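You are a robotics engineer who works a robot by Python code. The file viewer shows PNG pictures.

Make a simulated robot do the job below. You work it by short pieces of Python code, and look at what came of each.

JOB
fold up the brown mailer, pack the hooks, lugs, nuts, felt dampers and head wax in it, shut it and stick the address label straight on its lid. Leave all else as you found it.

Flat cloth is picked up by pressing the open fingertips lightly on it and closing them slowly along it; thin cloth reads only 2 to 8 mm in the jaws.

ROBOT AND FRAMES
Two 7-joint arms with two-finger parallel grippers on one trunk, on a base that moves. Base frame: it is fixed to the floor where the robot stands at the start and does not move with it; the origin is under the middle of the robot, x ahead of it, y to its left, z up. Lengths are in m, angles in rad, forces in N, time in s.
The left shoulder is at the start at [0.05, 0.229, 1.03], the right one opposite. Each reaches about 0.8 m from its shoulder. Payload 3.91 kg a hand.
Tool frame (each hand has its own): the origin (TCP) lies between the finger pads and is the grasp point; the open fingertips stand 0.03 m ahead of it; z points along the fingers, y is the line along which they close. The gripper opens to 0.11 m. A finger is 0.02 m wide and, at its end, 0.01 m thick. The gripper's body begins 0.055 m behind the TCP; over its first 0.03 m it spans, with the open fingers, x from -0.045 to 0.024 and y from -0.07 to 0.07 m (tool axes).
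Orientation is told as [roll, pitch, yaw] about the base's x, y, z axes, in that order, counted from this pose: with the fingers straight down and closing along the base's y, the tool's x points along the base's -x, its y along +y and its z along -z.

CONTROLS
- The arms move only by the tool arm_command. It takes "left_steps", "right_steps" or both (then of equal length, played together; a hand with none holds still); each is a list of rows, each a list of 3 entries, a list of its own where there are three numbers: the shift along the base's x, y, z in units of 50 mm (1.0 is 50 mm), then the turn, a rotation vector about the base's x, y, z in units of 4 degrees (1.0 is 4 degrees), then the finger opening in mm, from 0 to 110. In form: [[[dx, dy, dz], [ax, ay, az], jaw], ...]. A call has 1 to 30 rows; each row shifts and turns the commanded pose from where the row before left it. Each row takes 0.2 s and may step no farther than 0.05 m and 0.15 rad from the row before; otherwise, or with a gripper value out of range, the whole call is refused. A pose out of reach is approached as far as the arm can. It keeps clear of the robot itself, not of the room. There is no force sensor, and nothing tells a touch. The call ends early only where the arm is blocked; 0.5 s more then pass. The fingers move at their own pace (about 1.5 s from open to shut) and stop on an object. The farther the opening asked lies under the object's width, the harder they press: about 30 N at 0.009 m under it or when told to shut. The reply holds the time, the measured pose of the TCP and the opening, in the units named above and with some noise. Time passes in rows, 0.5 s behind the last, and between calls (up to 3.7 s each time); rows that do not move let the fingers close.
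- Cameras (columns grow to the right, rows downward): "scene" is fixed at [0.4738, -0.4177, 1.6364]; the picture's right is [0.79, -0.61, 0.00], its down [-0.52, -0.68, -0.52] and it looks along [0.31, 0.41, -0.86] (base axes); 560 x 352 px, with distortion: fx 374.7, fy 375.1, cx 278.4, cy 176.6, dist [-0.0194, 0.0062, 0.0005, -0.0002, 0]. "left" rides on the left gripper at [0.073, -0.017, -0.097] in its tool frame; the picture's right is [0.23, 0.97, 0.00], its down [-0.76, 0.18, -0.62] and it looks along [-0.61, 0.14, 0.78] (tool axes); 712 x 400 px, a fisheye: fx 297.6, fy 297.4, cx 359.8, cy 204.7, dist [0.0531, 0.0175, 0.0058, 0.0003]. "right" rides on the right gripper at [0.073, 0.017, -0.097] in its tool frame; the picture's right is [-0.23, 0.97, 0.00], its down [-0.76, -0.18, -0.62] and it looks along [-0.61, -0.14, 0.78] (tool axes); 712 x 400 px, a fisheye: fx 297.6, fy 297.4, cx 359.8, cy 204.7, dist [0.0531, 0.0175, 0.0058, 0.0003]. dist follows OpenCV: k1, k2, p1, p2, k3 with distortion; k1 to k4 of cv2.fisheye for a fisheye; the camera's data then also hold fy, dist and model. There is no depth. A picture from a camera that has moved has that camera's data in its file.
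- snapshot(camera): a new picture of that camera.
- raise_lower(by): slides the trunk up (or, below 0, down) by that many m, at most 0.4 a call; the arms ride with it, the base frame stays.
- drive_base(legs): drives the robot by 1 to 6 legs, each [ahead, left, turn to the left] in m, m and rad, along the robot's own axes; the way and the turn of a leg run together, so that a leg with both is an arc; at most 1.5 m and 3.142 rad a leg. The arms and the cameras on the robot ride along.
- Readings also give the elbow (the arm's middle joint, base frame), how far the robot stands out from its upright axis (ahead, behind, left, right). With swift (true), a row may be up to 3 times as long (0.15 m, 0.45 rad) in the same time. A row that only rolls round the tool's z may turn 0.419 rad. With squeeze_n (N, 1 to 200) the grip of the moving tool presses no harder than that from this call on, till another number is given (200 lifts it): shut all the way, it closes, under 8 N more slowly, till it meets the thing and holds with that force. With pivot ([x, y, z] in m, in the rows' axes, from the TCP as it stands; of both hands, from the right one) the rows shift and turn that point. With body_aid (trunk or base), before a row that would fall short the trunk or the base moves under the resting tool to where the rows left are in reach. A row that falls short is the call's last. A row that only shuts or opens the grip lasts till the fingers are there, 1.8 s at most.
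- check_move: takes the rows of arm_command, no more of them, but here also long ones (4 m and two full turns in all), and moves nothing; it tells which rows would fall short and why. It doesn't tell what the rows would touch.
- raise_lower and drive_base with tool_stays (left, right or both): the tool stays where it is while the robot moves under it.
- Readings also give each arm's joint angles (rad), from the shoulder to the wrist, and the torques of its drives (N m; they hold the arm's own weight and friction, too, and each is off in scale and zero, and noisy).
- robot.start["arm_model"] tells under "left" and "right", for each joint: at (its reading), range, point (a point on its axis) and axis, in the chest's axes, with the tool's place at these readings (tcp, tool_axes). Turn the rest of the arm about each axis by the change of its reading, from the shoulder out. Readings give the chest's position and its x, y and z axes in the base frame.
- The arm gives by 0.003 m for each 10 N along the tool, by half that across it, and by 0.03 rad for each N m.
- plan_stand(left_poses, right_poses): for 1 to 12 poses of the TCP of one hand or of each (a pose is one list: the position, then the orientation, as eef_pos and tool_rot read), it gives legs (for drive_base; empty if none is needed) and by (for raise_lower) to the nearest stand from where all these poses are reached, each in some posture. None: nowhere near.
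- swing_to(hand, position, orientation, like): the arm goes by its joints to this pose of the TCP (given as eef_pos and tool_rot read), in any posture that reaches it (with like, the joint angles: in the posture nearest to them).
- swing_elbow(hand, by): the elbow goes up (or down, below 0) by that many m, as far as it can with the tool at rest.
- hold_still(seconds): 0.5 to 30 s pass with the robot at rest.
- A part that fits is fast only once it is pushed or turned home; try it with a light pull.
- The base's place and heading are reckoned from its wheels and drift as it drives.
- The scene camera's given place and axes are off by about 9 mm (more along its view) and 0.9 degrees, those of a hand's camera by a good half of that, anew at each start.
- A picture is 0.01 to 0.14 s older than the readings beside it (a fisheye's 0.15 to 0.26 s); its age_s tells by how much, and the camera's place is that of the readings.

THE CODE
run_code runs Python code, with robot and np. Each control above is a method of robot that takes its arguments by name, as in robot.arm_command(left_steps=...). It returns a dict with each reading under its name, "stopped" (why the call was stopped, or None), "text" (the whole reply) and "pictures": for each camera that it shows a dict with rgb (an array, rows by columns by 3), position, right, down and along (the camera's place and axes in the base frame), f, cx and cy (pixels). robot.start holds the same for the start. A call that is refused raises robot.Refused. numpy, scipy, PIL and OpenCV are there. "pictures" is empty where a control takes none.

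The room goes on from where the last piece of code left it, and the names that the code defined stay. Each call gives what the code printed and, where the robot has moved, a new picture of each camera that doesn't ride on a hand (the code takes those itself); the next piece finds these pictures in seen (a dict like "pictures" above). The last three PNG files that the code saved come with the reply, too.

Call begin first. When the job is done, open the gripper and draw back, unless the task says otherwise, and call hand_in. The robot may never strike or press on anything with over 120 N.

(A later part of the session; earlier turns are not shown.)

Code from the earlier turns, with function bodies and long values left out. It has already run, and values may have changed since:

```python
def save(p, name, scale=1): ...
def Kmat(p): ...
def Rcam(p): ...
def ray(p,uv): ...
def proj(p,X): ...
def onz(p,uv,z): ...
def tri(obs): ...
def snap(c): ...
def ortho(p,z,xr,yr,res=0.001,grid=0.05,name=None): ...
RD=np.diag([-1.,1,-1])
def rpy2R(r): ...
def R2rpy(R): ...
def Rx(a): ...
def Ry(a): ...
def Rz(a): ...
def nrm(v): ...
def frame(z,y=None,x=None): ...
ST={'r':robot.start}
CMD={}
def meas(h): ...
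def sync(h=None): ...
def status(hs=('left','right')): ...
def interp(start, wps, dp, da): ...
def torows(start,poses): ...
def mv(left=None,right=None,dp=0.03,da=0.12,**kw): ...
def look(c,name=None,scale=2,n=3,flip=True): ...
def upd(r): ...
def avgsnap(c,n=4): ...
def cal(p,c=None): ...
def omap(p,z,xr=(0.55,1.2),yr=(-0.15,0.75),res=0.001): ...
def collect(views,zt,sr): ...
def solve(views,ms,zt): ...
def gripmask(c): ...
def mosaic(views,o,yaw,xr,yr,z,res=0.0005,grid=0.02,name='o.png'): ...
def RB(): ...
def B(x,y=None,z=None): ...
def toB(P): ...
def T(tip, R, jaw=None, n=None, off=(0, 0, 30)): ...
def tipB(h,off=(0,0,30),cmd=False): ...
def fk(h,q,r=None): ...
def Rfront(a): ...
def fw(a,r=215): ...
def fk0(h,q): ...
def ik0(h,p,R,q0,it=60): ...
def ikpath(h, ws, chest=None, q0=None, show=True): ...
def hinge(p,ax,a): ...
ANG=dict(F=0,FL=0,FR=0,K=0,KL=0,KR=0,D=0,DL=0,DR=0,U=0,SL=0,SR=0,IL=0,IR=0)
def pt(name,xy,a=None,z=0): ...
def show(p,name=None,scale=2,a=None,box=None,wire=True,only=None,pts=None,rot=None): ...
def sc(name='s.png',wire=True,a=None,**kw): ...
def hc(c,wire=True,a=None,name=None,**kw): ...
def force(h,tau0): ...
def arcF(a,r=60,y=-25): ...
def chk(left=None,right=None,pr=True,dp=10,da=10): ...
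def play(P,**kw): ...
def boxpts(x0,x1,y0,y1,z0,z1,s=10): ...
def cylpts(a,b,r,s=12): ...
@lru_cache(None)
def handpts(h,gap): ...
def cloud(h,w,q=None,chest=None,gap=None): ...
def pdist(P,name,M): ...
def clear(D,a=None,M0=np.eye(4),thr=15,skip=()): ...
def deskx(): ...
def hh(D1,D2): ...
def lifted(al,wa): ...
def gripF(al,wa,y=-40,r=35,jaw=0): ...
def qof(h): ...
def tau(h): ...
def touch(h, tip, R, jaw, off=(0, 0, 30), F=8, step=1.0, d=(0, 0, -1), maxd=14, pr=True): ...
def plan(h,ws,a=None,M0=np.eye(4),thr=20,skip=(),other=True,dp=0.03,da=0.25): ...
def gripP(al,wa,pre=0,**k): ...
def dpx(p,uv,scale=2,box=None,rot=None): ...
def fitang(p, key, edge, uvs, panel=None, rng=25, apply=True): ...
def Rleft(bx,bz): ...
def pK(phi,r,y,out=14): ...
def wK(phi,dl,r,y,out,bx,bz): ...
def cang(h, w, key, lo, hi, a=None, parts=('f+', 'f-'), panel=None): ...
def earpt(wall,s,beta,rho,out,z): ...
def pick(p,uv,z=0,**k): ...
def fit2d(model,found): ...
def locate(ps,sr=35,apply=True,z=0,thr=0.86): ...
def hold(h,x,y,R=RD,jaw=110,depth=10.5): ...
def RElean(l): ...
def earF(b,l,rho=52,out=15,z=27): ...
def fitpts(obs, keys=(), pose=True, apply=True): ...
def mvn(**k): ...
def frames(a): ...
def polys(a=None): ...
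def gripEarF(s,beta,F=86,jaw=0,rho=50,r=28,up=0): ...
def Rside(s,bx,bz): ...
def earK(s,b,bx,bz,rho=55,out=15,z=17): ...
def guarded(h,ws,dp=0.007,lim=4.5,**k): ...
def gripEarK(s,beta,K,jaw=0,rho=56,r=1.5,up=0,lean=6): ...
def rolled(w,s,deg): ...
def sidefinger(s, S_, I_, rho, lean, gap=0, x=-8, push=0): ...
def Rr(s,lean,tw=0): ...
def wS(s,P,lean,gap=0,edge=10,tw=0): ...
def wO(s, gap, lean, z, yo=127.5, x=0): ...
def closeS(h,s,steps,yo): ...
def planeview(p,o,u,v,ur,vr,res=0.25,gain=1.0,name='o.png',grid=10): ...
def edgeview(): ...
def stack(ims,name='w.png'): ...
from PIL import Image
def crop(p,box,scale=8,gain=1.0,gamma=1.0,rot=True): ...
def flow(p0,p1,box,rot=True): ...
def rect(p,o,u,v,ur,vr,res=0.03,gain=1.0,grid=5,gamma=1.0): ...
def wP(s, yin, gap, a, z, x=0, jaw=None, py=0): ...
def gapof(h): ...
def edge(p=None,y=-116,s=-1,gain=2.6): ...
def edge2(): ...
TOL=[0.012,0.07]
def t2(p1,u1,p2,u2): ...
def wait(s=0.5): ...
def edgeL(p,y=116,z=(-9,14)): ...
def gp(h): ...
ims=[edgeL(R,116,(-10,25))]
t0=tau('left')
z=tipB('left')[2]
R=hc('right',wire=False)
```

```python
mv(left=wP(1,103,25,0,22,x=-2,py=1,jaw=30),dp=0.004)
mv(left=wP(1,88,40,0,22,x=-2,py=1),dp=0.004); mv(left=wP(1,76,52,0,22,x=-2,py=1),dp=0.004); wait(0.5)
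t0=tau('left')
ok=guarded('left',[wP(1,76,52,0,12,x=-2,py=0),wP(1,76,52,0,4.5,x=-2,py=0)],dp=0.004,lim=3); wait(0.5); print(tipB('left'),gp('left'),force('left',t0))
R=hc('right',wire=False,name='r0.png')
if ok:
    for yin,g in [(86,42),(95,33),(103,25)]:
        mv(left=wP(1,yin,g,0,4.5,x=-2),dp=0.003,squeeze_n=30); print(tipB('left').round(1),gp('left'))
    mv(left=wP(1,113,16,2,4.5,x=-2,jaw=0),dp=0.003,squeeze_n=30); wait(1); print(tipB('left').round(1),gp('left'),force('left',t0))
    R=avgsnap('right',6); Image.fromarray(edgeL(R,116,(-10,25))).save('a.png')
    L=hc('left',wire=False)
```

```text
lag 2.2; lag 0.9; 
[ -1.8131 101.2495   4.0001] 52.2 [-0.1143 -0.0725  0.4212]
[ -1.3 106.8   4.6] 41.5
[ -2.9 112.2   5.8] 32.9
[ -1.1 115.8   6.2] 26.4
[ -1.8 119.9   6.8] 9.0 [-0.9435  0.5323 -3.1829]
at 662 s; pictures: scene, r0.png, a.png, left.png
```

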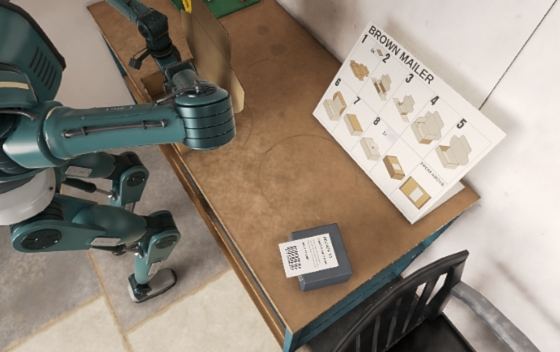

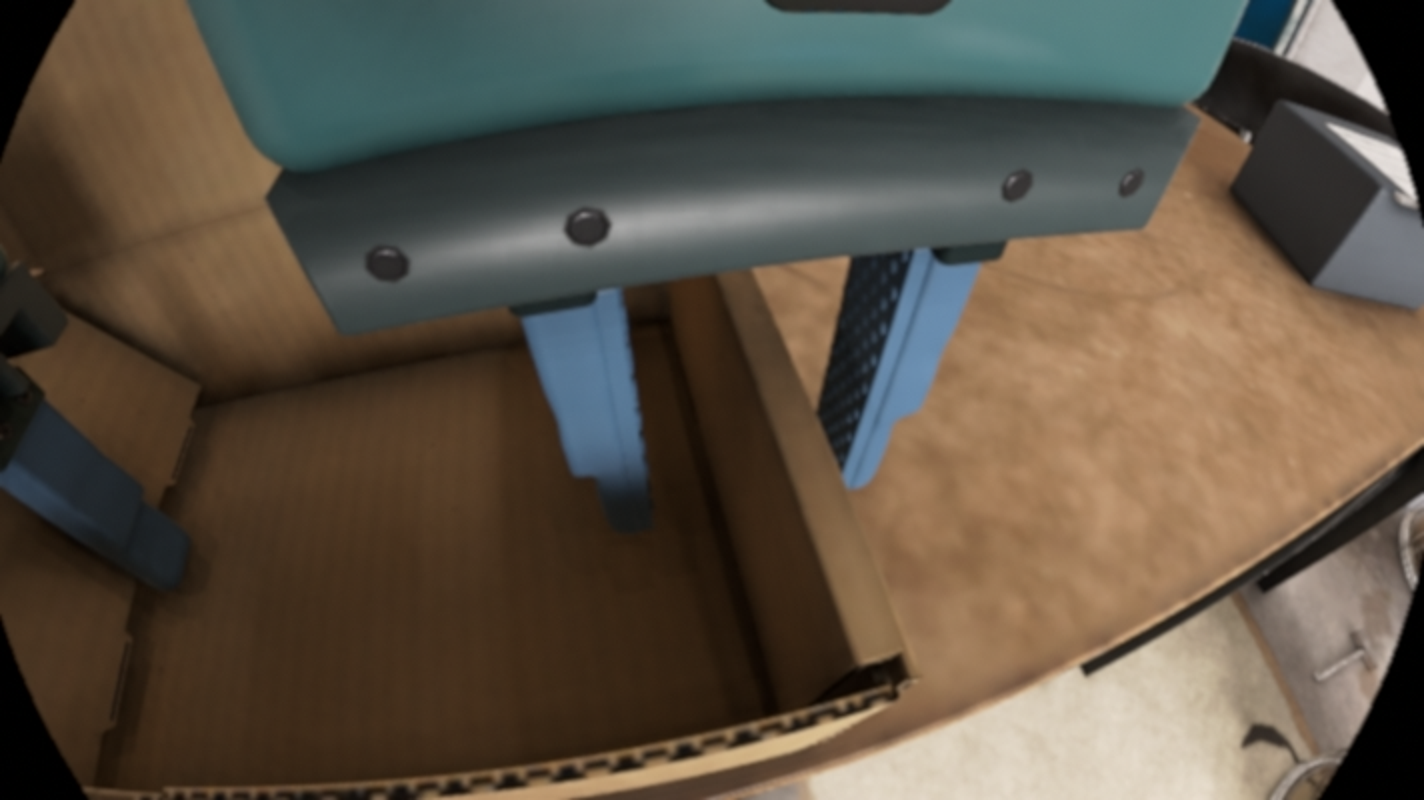

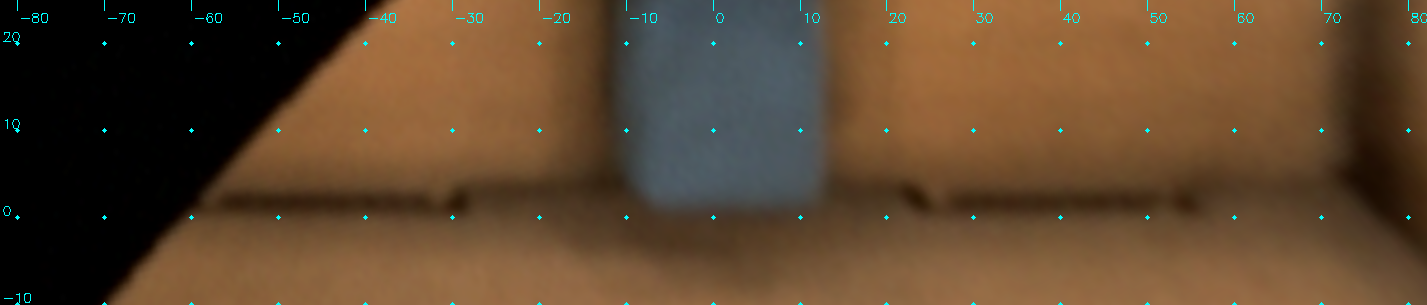

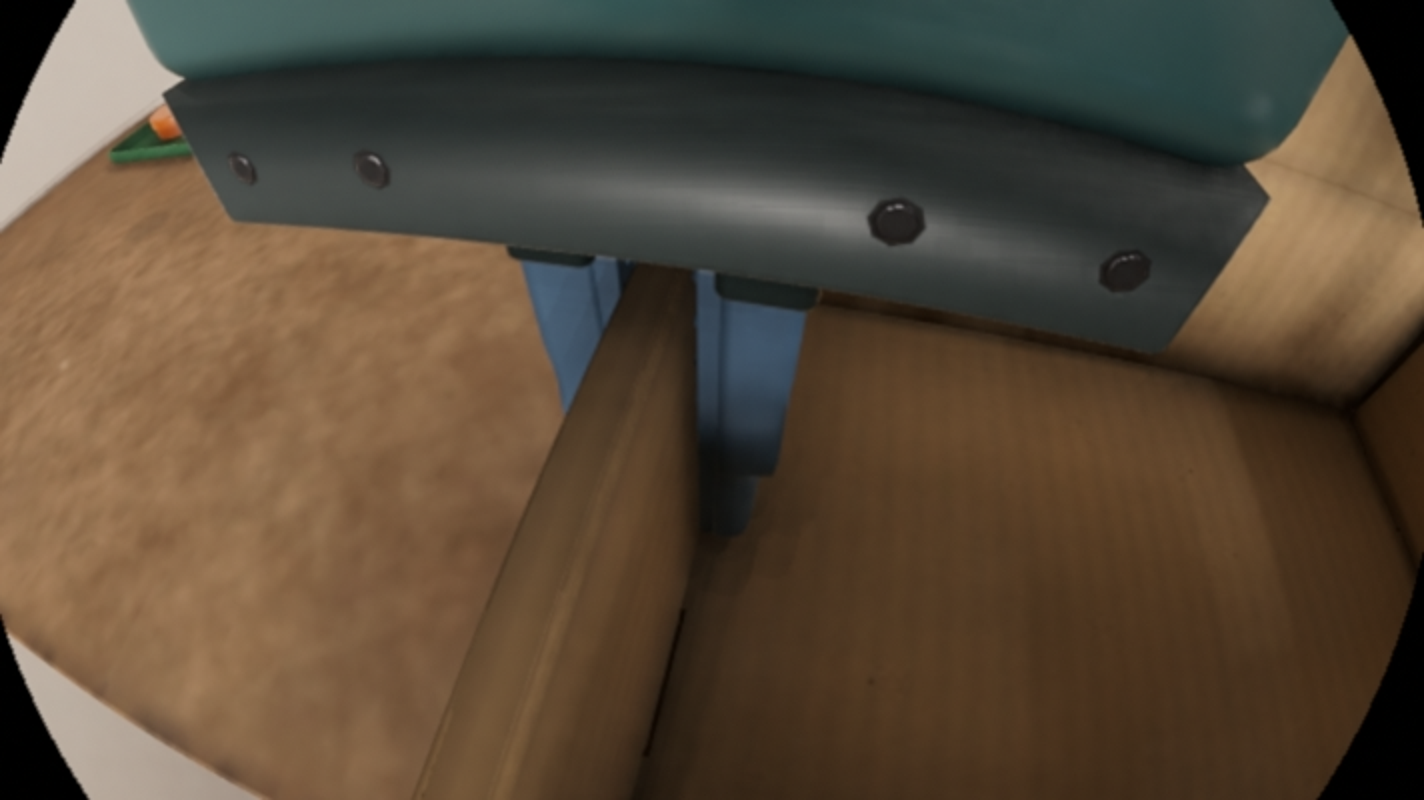

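```python
def edgeL2():
    p=avgsnap('right',8); return edgeL(p,116,(-9,14))
ims=[edgeL2()]
mv(left=wP(1,115,16,3,6.5,x=-2,jaw=17)); wait(0.7); ims.append(edgeL2())
mv(left=[wP(1,114,20,5,9,x=-10,py=8),wP(1,114,20,5,12,x=-28,py=21)],dp=0.005,da=0.05); wait(0.5); ims.append(edgeL2())
mv(left=wP(1,116.5,15,5,12,x=-28,py=21,jaw=0),squeeze_n=8); wait(1.5); ims.append(edgeL2())
status(('left',))
Image.fromarray(np.vstack(ims)).save('a.png')
L=hc('left',wire=False)
```

```text
left pos [0.7007 0.4307 0.8049] rpy [ 5.  20.9 -4.5] gap 13.3 err mm [-0.  -0.2  1. ] rerr [-0.3 -0.   0. ] 
    q [1.136, 0.51, -1.536, 1.635, 1.473, -1.653, 1.124] tau [12.06, -0.34, 5.29, 2.08, 0.28, -0.45, 0.09] elb [0.6508, 0.6822, 1.0357]
t 668.4 stopped None chest [0.3184, 0.3442, 1.1518]
at 668 s; pictures: scene, a.png, left.png
```

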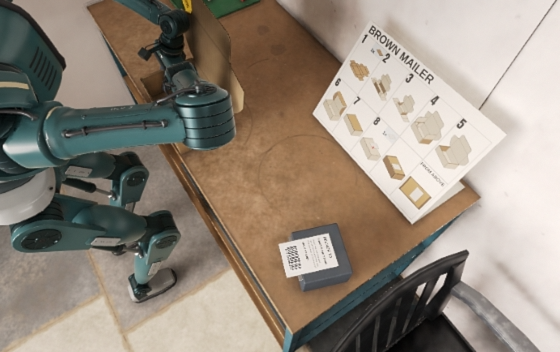

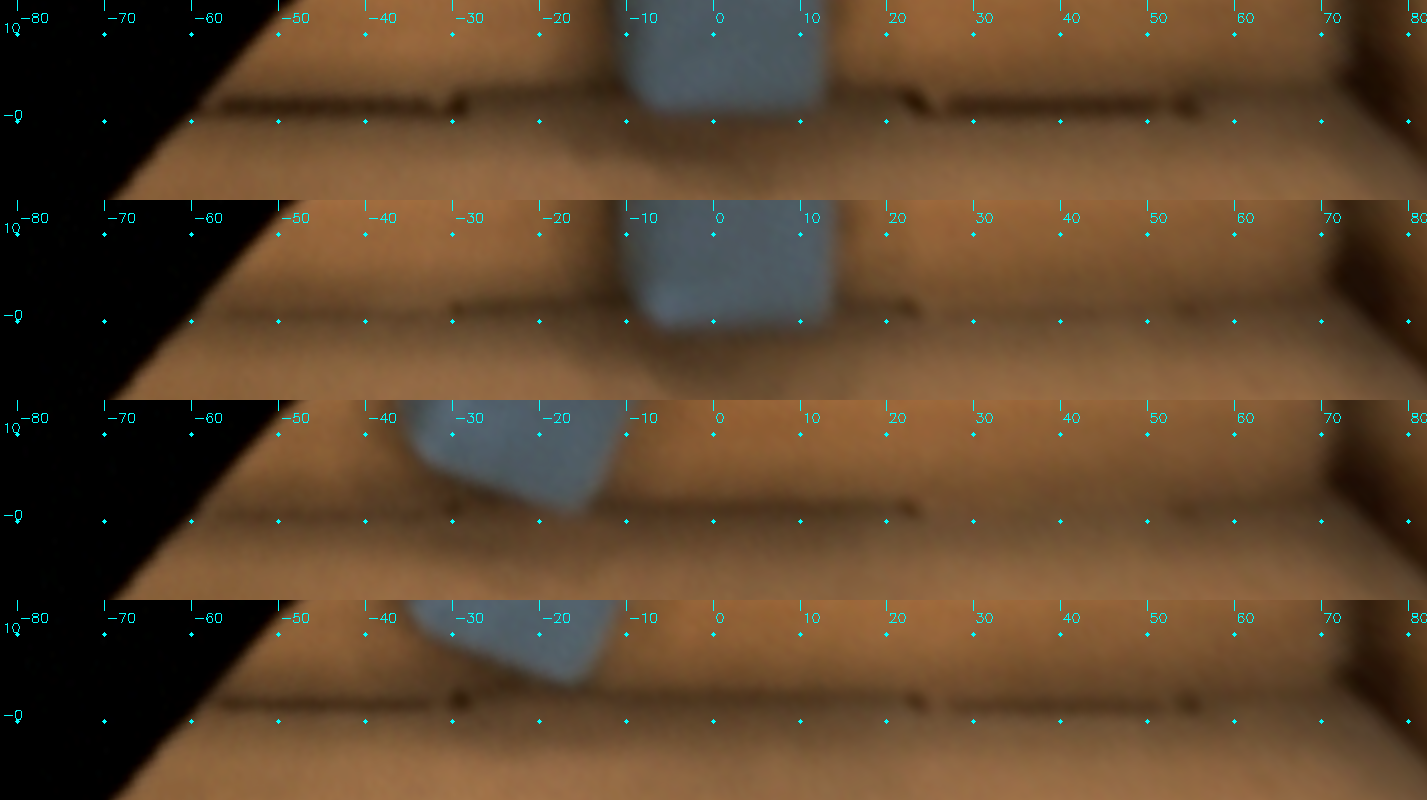

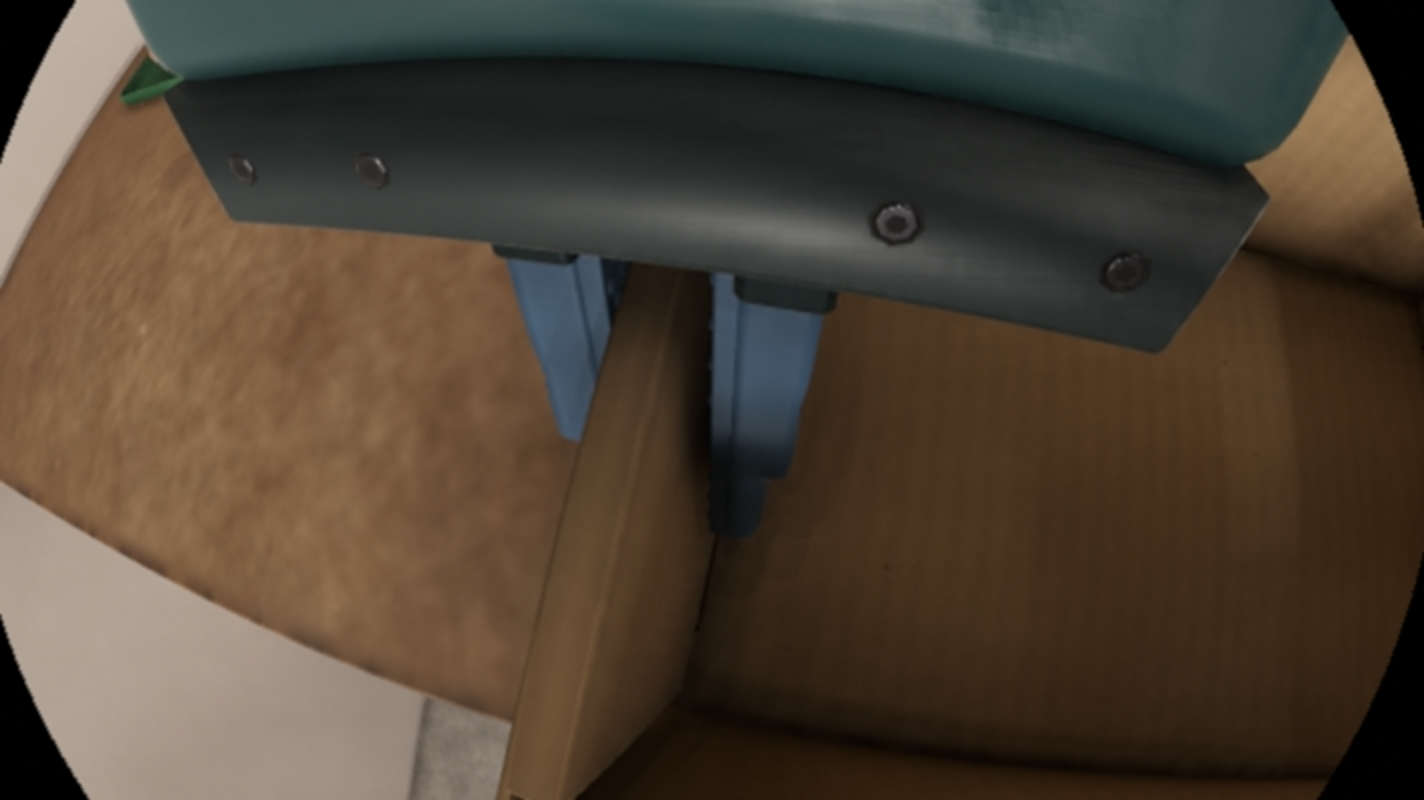

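```python
TOL[:]=[0.025,0.13]; t0=tau('left'); ims=[]
for z in [3,-3,-9]:
    mv(left=wP(1,116.5,15,5,z,x=-28,py=22,jaw=0),dp=0.002,squeeze_n=5); wait(0.5); ims.append(edgeL2()); print(z,tipB('left').round(1),np.round(force('left',t0),1))
wait(15)
mv(left=wP(1,115.5,15,4,-9,x=-28,py=22,jaw=26),dp=0.002); wait(0.6)
mv(left=[wP(1,114.5,15,3,3,x=-28,py=22,jaw=26),wP(1,114.5,15,2,18,x=-28,py=22,jaw=26)],dp=0.002); wait(0.6); ims.append(edgeL2())
TOL[:]=[0.012,0.07]
mv(left=wP(1,114.5,15,0,20,x=-28,py=22,jaw=44),squeeze_n=30); wait(1); ims.append(edgeL2())
Image.fromarray(np.vstack(ims)).save('a.png')
ANG.update(SL=90,IL=180)
L=hc('left',wire=False); R=hc('right',wire=False); status()
```

```text
3 [-26.9 122.7   9.2] [  3.    0.3 -13.7]
-3 [-26.2 123.    7.4] [  2.6  -2.3 -21.6]
-9 [-24.  122.6   5.4] [  1.1  -4.5 -32.2]
left pos [0.7016 0.4316 0.8115] rpy [ 0.4 22.3 -6. ] gap 43.5 err mm [ 0.4  0.3 -0.3] rerr [0.4 0.3 0.2] 
    q [1.127, 0.545, -1.506, 1.641, 1.518, -1.625, 1.072] tau [12.81, -0.15, 5.61, 2.28, 0.38, -0.24, 0.02] elb [0.6465, 0.6914, 1.0353]
right pos [0.6748 0.1935 0.8241] rpy [ 0.2 -0.3 -6.2] gap 44.2 err mm [-1.7  0.9  0.1] rerr [ 0.1 -0.3  0.1] 
    q [1.665, 0.543, -2.166, 2.0, -1.744, 1.038, -1.632] tau [8.01, -0.2, 6.12, 0.42, 0.08, -0.02, -0.01] elb [0.6104, -0.0551, 1.1715]
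t 694.8 stopped None chest [0.3183, 0.3438, 1.154]
at 695 s; pictures: scene, a.png, left.png, right.png
```

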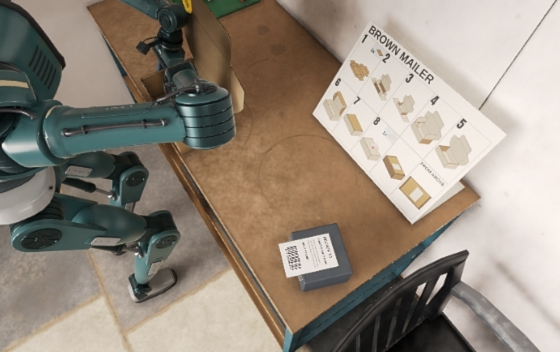

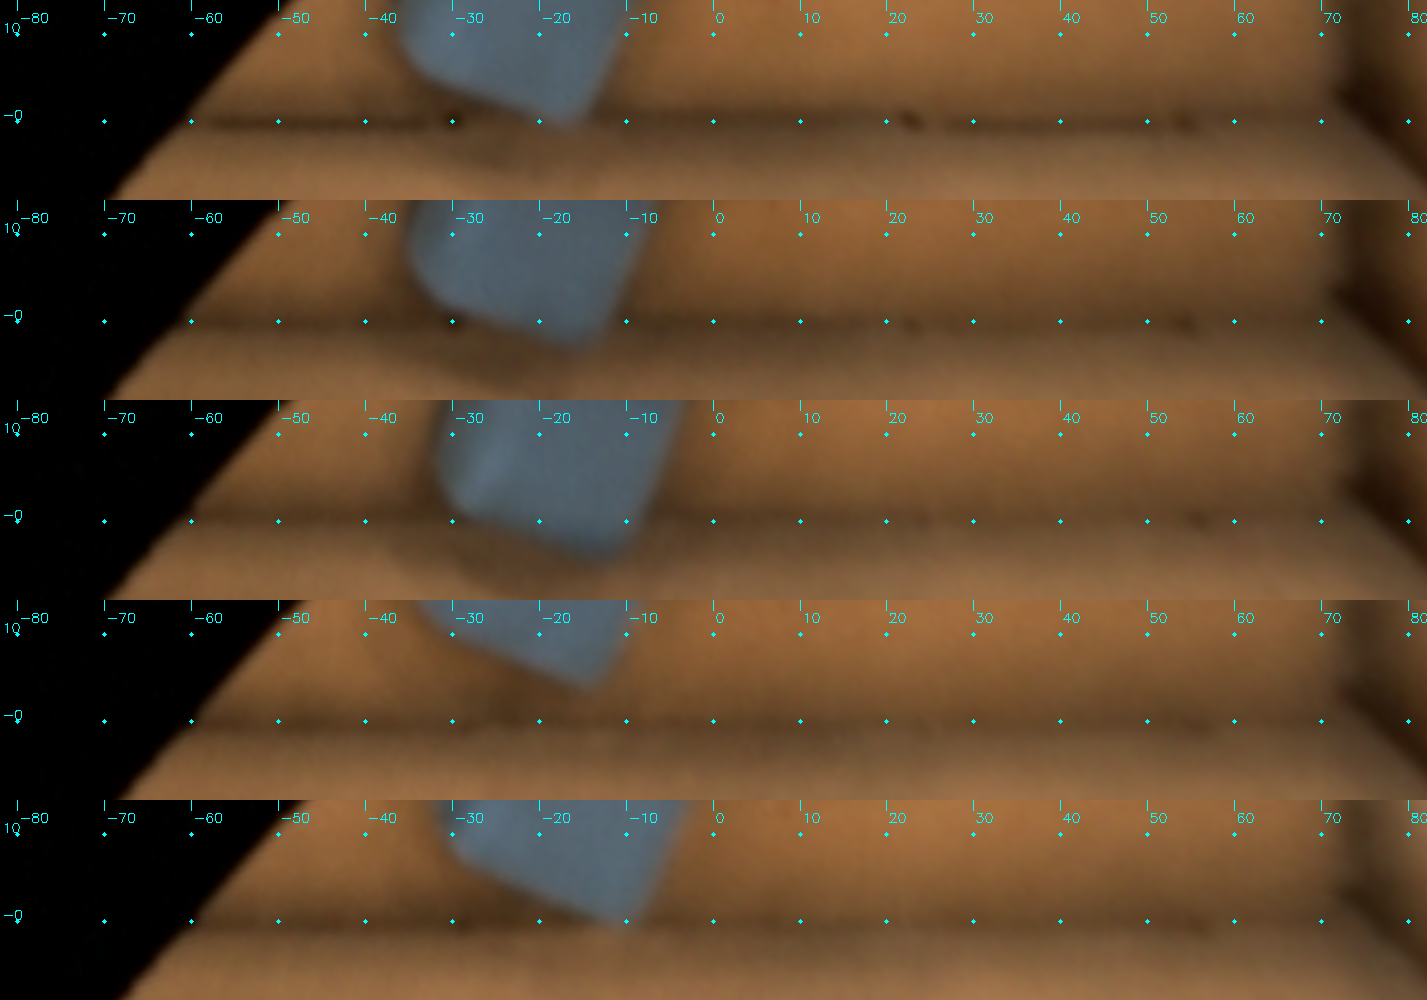

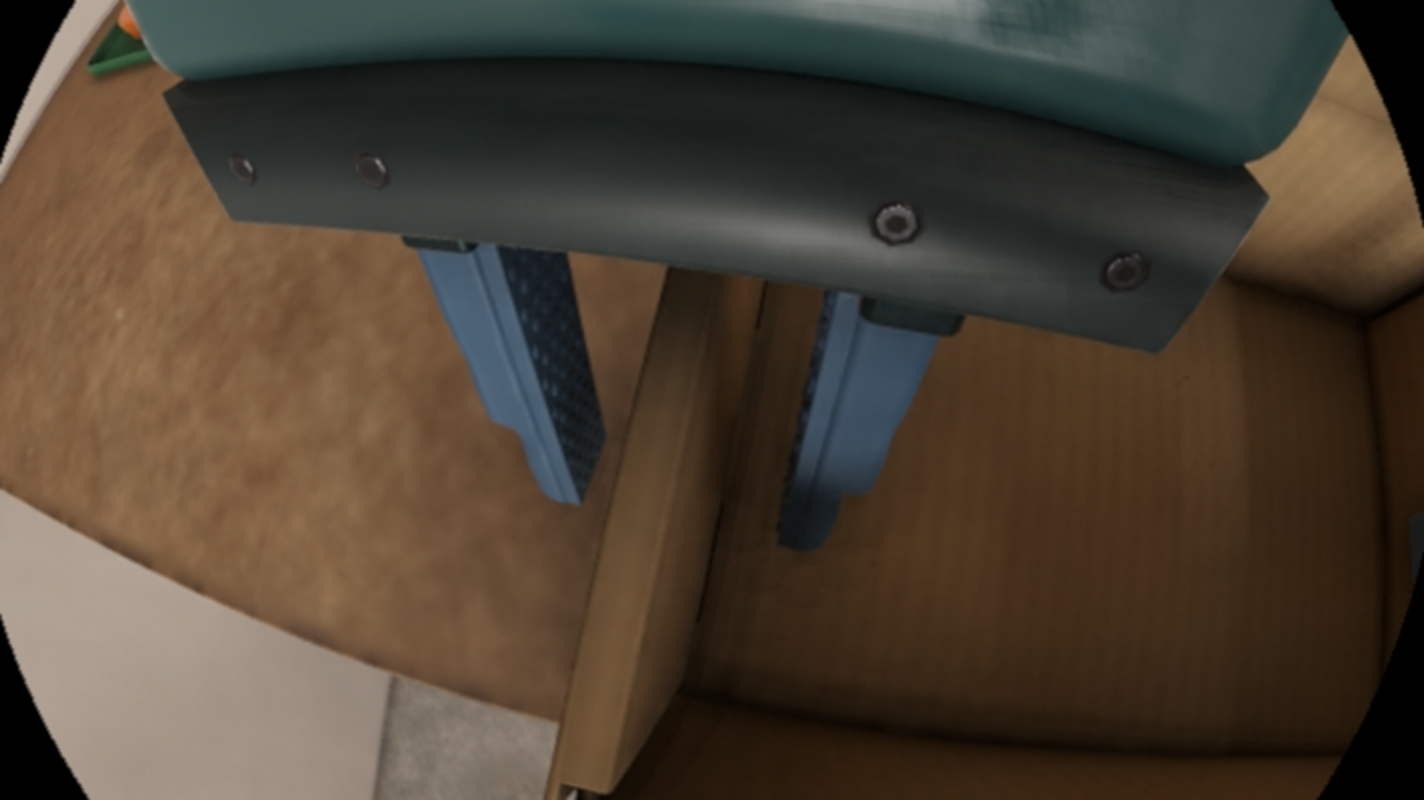

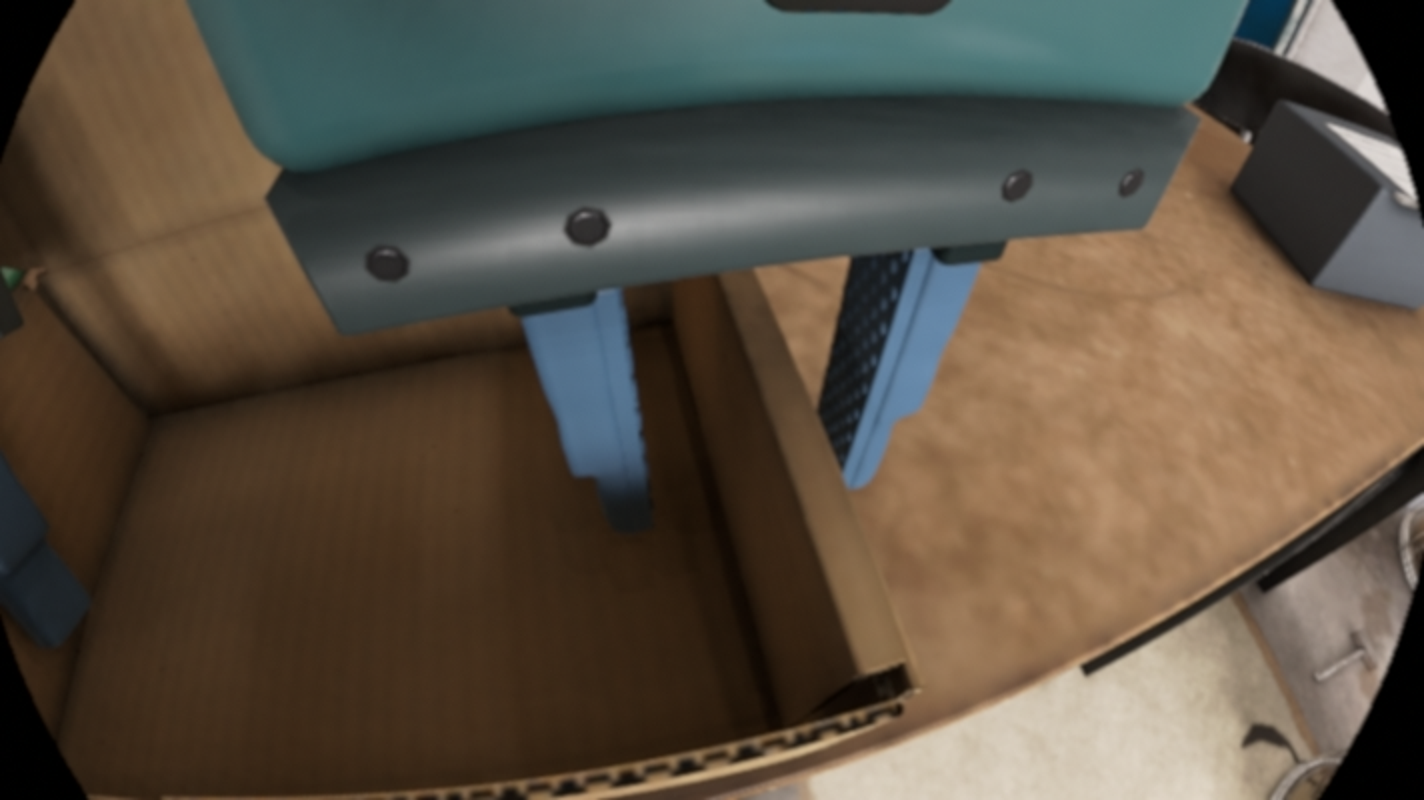

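```python
mv(left=[T([-20,122,60],Ry(15)@RD,44),T([-20,125,125],Ry(5)@RD,44)],right=[T([-15,-124,60],RD,44),T([-20,-120,130],RD,44)],dp=0.02); wait()
L=hc('left',name='l0.png'); R=hc('right')
w=T([110,400,170],Rz(15)@Ry(-25)@RD,110)
if plan('left',[T([0,300,180],Ry(-10)@RD,110),w],thr=15):
    mv(left=[T([0,300,180],Ry(-10)@RD,110),w],dp=0.035); wait()
    L1=hc('left',wire=False)
```

```text
every row is in reach
at 700 s; pictures: scene, l0.png, right.png, left.png
```

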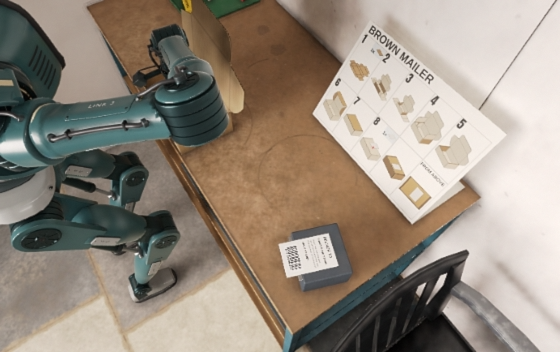

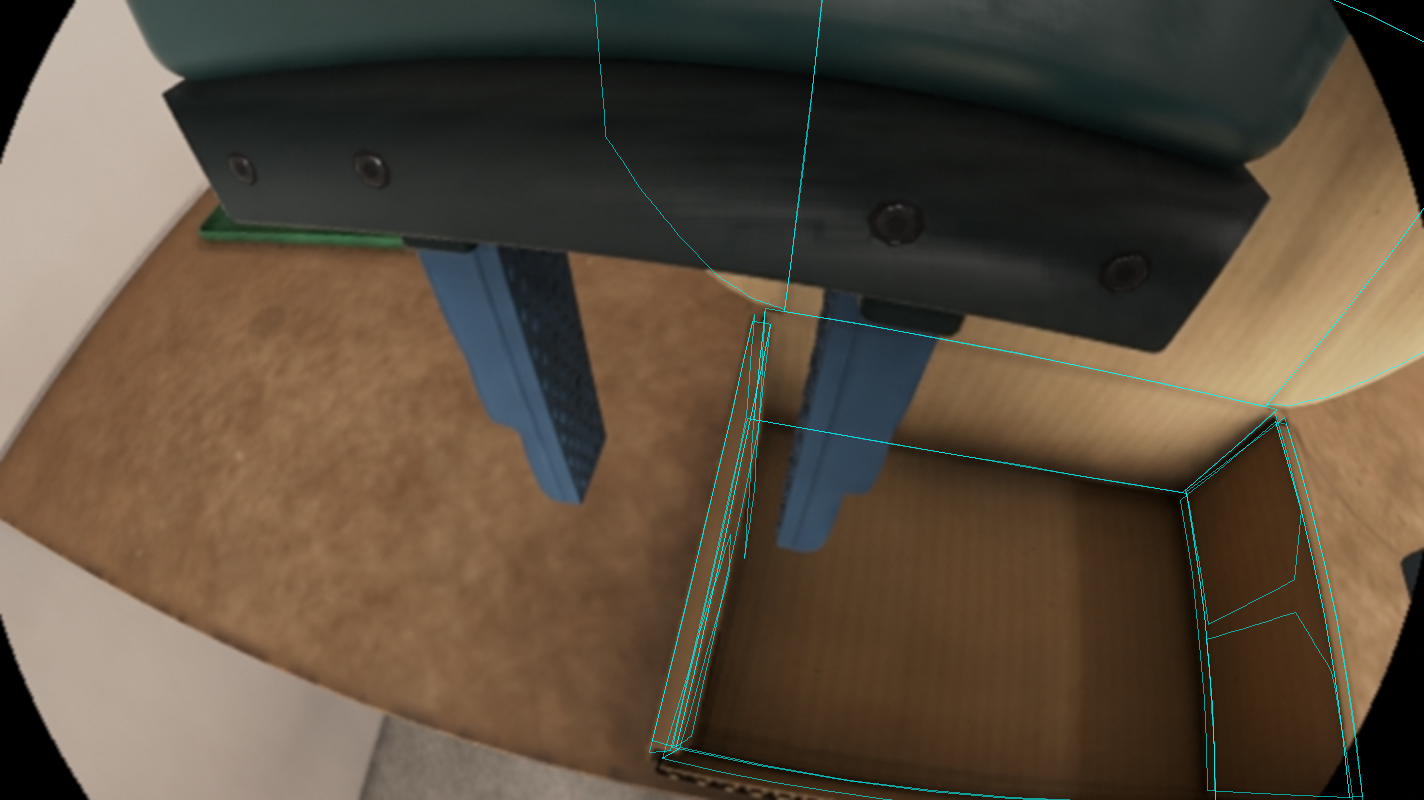

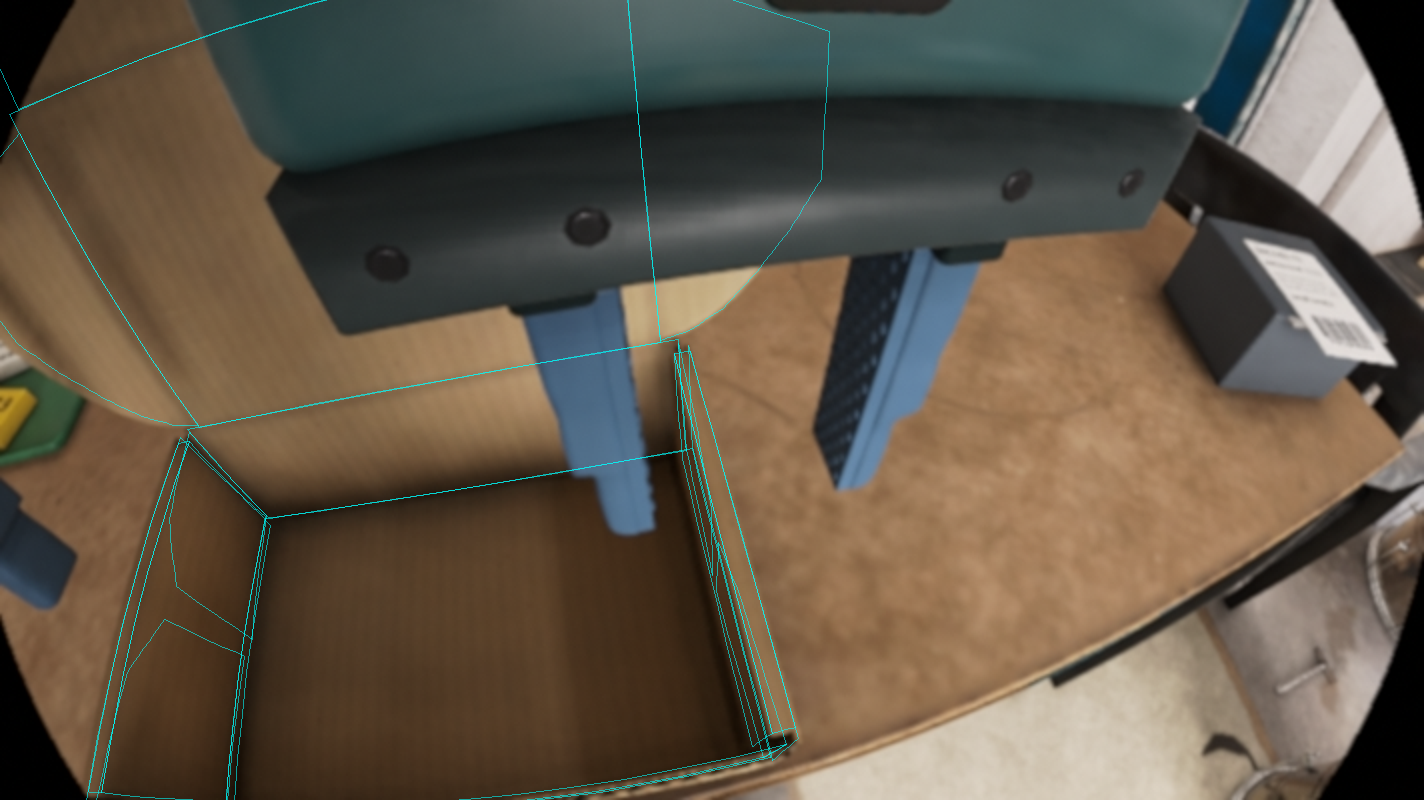

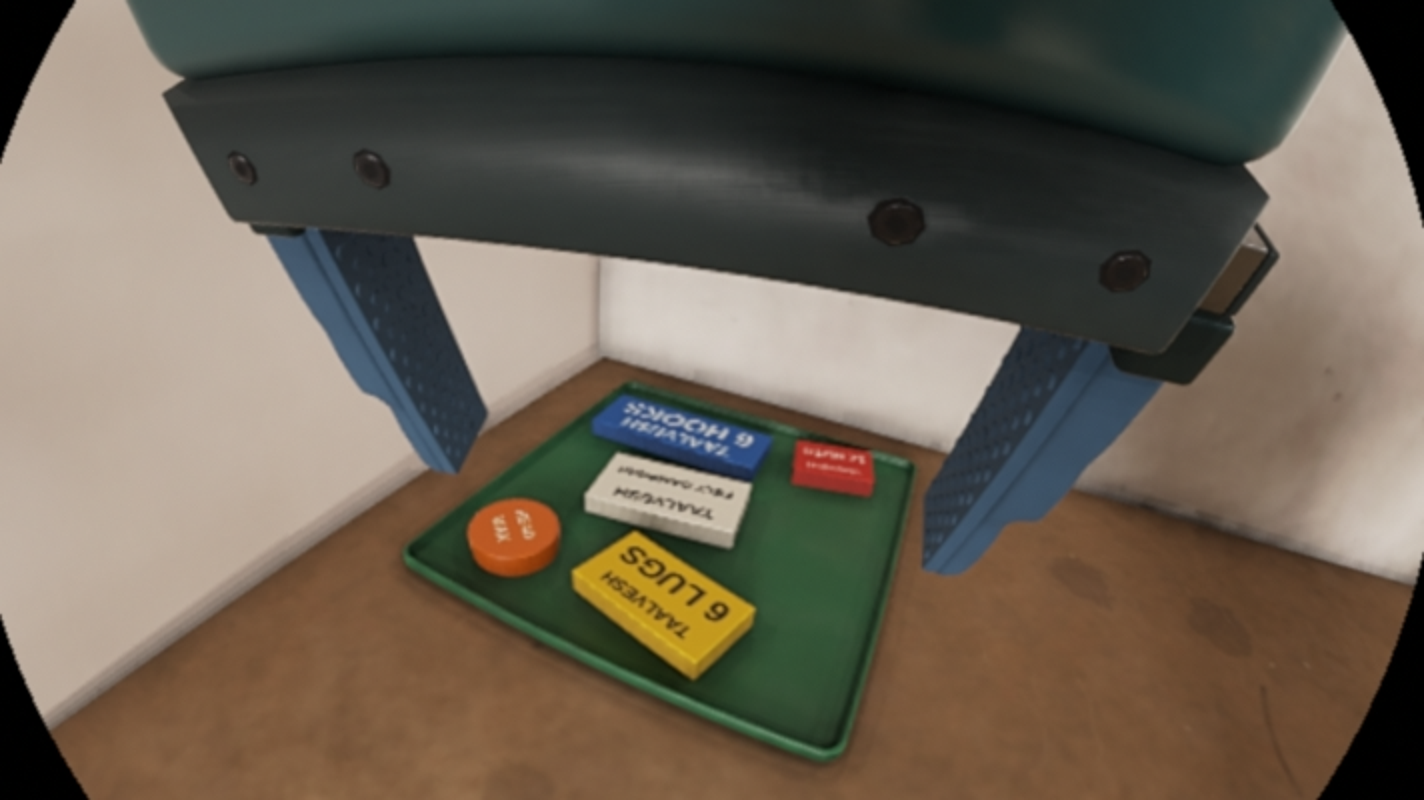

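```python
L1=avgsnap('left',6)
w=T([150,520,130],Rz(5)@Ry(-25)@RD,110)
if plan('left',[w],thr=15):
    mv(left=w,dp=0.03); wait()
    L2=avgsnap('left',6)
    show(L1,'a.png',4,box=(236,10,526,230),wire=False); show(L2,'b.png',2,wire=False)
    print(toB(cal(L1)['position']),toB(cal(L2)['position'])); status(('left',))
```

```text
every row is in reach
[  6.8316 354.1929 255.5169] [ 40.1565 491.353  215.2636]
left pos [0.8989 0.81   0.9209] rpy [  0.1 -25.   -1.1] gap 110.1 err mm [ 0.6  1.3 -0.3] rerr [0.1 0.  0.3] 
    q [1.211, 1.244, -1.283, 1.36, 1.391, -1.066, 0.187] tau [10.8, 3.98, 6.53, 0.99, -0.07, 0.36, 0.08] elb [0.5216, 0.8446, 1.1218]
t 702.2 stopped None chest [0.3177, 0.3432, 1.1542]
at 702 s; pictures: scene, a.png, b.png
```

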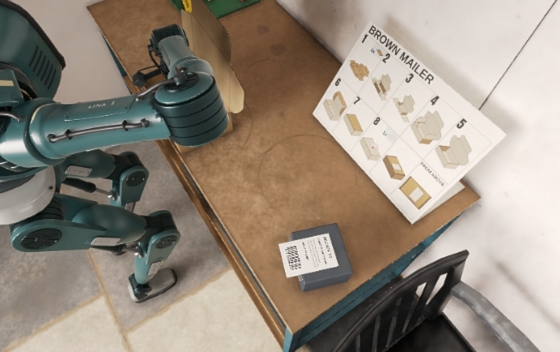

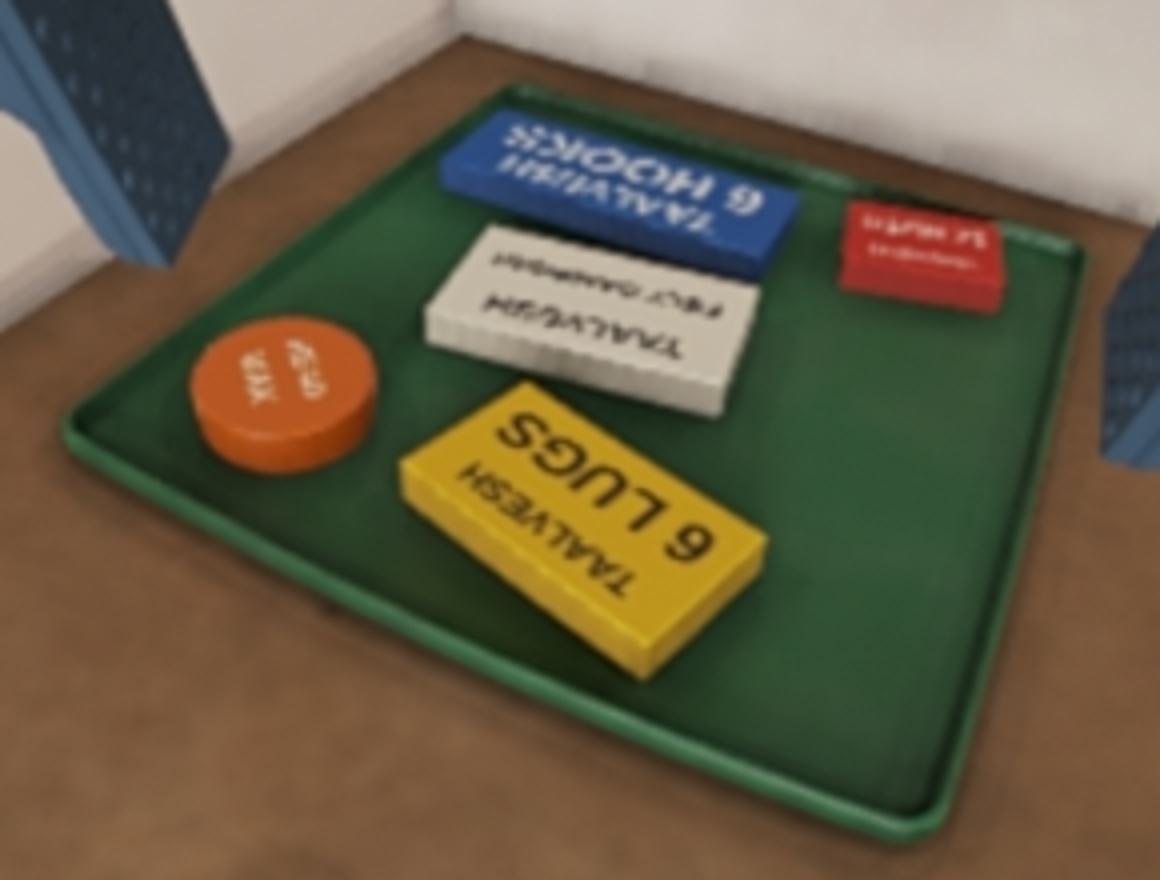

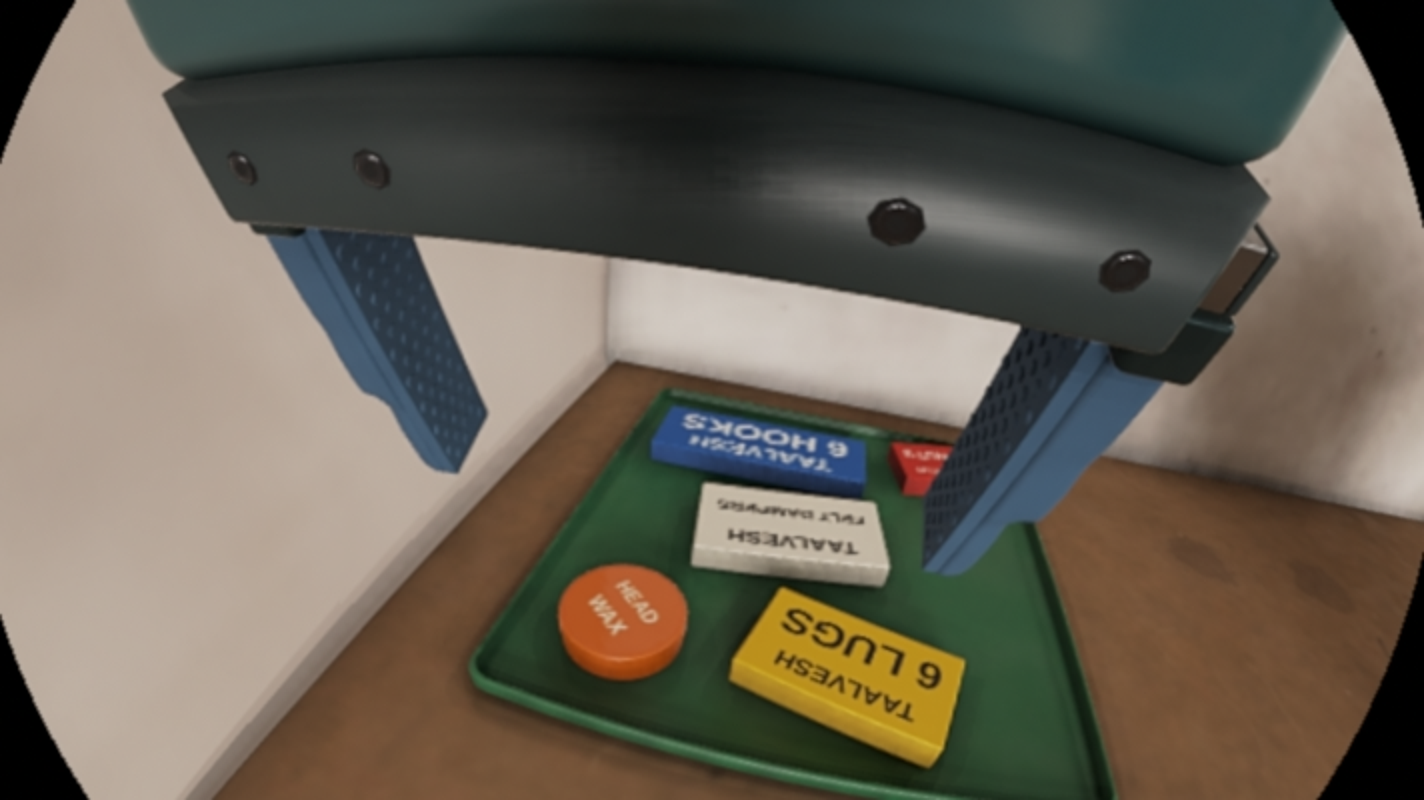

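```python
b1=dict(scale=4,box=(236,10,526,230))
def tt(u1,u2):
    X,e=tri([(cal(L1),dpx(L1,u1,**b1)),(cal(L2),dpx(L2,u2))]); return toB(X).round(1),float(np.round(e[0]*1e3,1))
for n,u1,u2 in [('lug far left',(526,381),(783,589)),('lug far right',(769,541),(966,660)),('lug near left',(400,462),(732,660)),('lug near right',(645,650),(942,747)),('lug near right bot',(644,680),(929,768)),('lug nl bot',(402,495),(730,681)),
  ('felt far left',(491,225),(703,483)),('felt near left',(426,306),(693,546)),('felt near left bot',(427,341),(691,565)),('felt nr',(724,381),(890,566)),('felt nr bot',(720,415),(885,585)),('felt fr',(760,286),(875,503)),
  ('hook fl',(500,110),(673,406)),('hook nl',(441,159),(652,440)),('hook nl bot',(441,190),(652,458)),('hook fr',(802,192),(864,440)),('hook nr',(768,250),(866,481)),
  ('nuts fl',(849,202),(891,443)),('nuts nl',(841,256),(906,477)),('nuts nl bot',(840,288),(904,495)),('tray nl',(65,430),(472,672)),('tray fl',(512,86),(667,390)),('desk corner',(465,35),(614,360))]:
    print(n,tt(u1,u2))
im1=rect(L1,[0,0,21],[0,-1,0],[1,0,0],(-760,-300),(120,540),res=0.5,grid=20); im2=rect(L2,[0,0,21],[0,-1,0],[1,0,0],(-760,-300),(120,540),res=0.5,grid=20)
Image.fromarray(im1).save('a.png'); Image.fromarray(im2).save('b.png')
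```

```text
lug far left (array([239.2, 493.7,  18.9]), 0.2)
lug far right (array([222.2, 407.1,  16.4]), 1.2)
lug near left (array([193.4, 505.9,  16.6]), 0.7)
lug near right (array([174. , 419. ,  17.2]), 1.8)
lug near right bot (array([174.4, 418.7,   2.6]), 0.7)
lug nl bot (array([191.7, 504.8,   5.1]), 0.4)
felt far left (array([309. , 552.5,  14.8]), 0.6)
felt near left (array([254.2, 541.4,  17. ]), 0.3)
felt near left bot (array([254.7, 541.5,   2.6]), 0.9)
felt nr (array([274.3, 444.2,  17. ]), 0.6)
felt nr bot (array([273.1, 443.4,   4.5]), 0.8)
felt fr (array([327.3, 454.4,  16.1]), 0.4)
hook fl (array([379.5, 595.4,  18.6]), 1.2)
hook nl (array([335.2, 593.7,  16.7]), 1.4)
hook nl bot (array([333.7, 592.5,   4.1]), 1.8)
hook fr (array([395.8, 464.9,  16.2]), 1.2)
hook nr (array([350.2, 460.8,  15.1]), 0.1)
nuts fl (array([398.9, 446.2,  16.6]), 1.3)
nuts nl (array([360.1, 436.1,  17.1]), 0.9)
nuts nl bot (array([359.3, 433.9,   4.2]), 1.0)
tray nl (array([153.6, 604.6,   3.8]), 1.0)
tray fl (array([413.7, 611.5,  11. ]), 1.3)
desk corner (array([479.8, 683.9,  -7.4]), 1.6)
at 702 s; pictures: a.png, b.png
```

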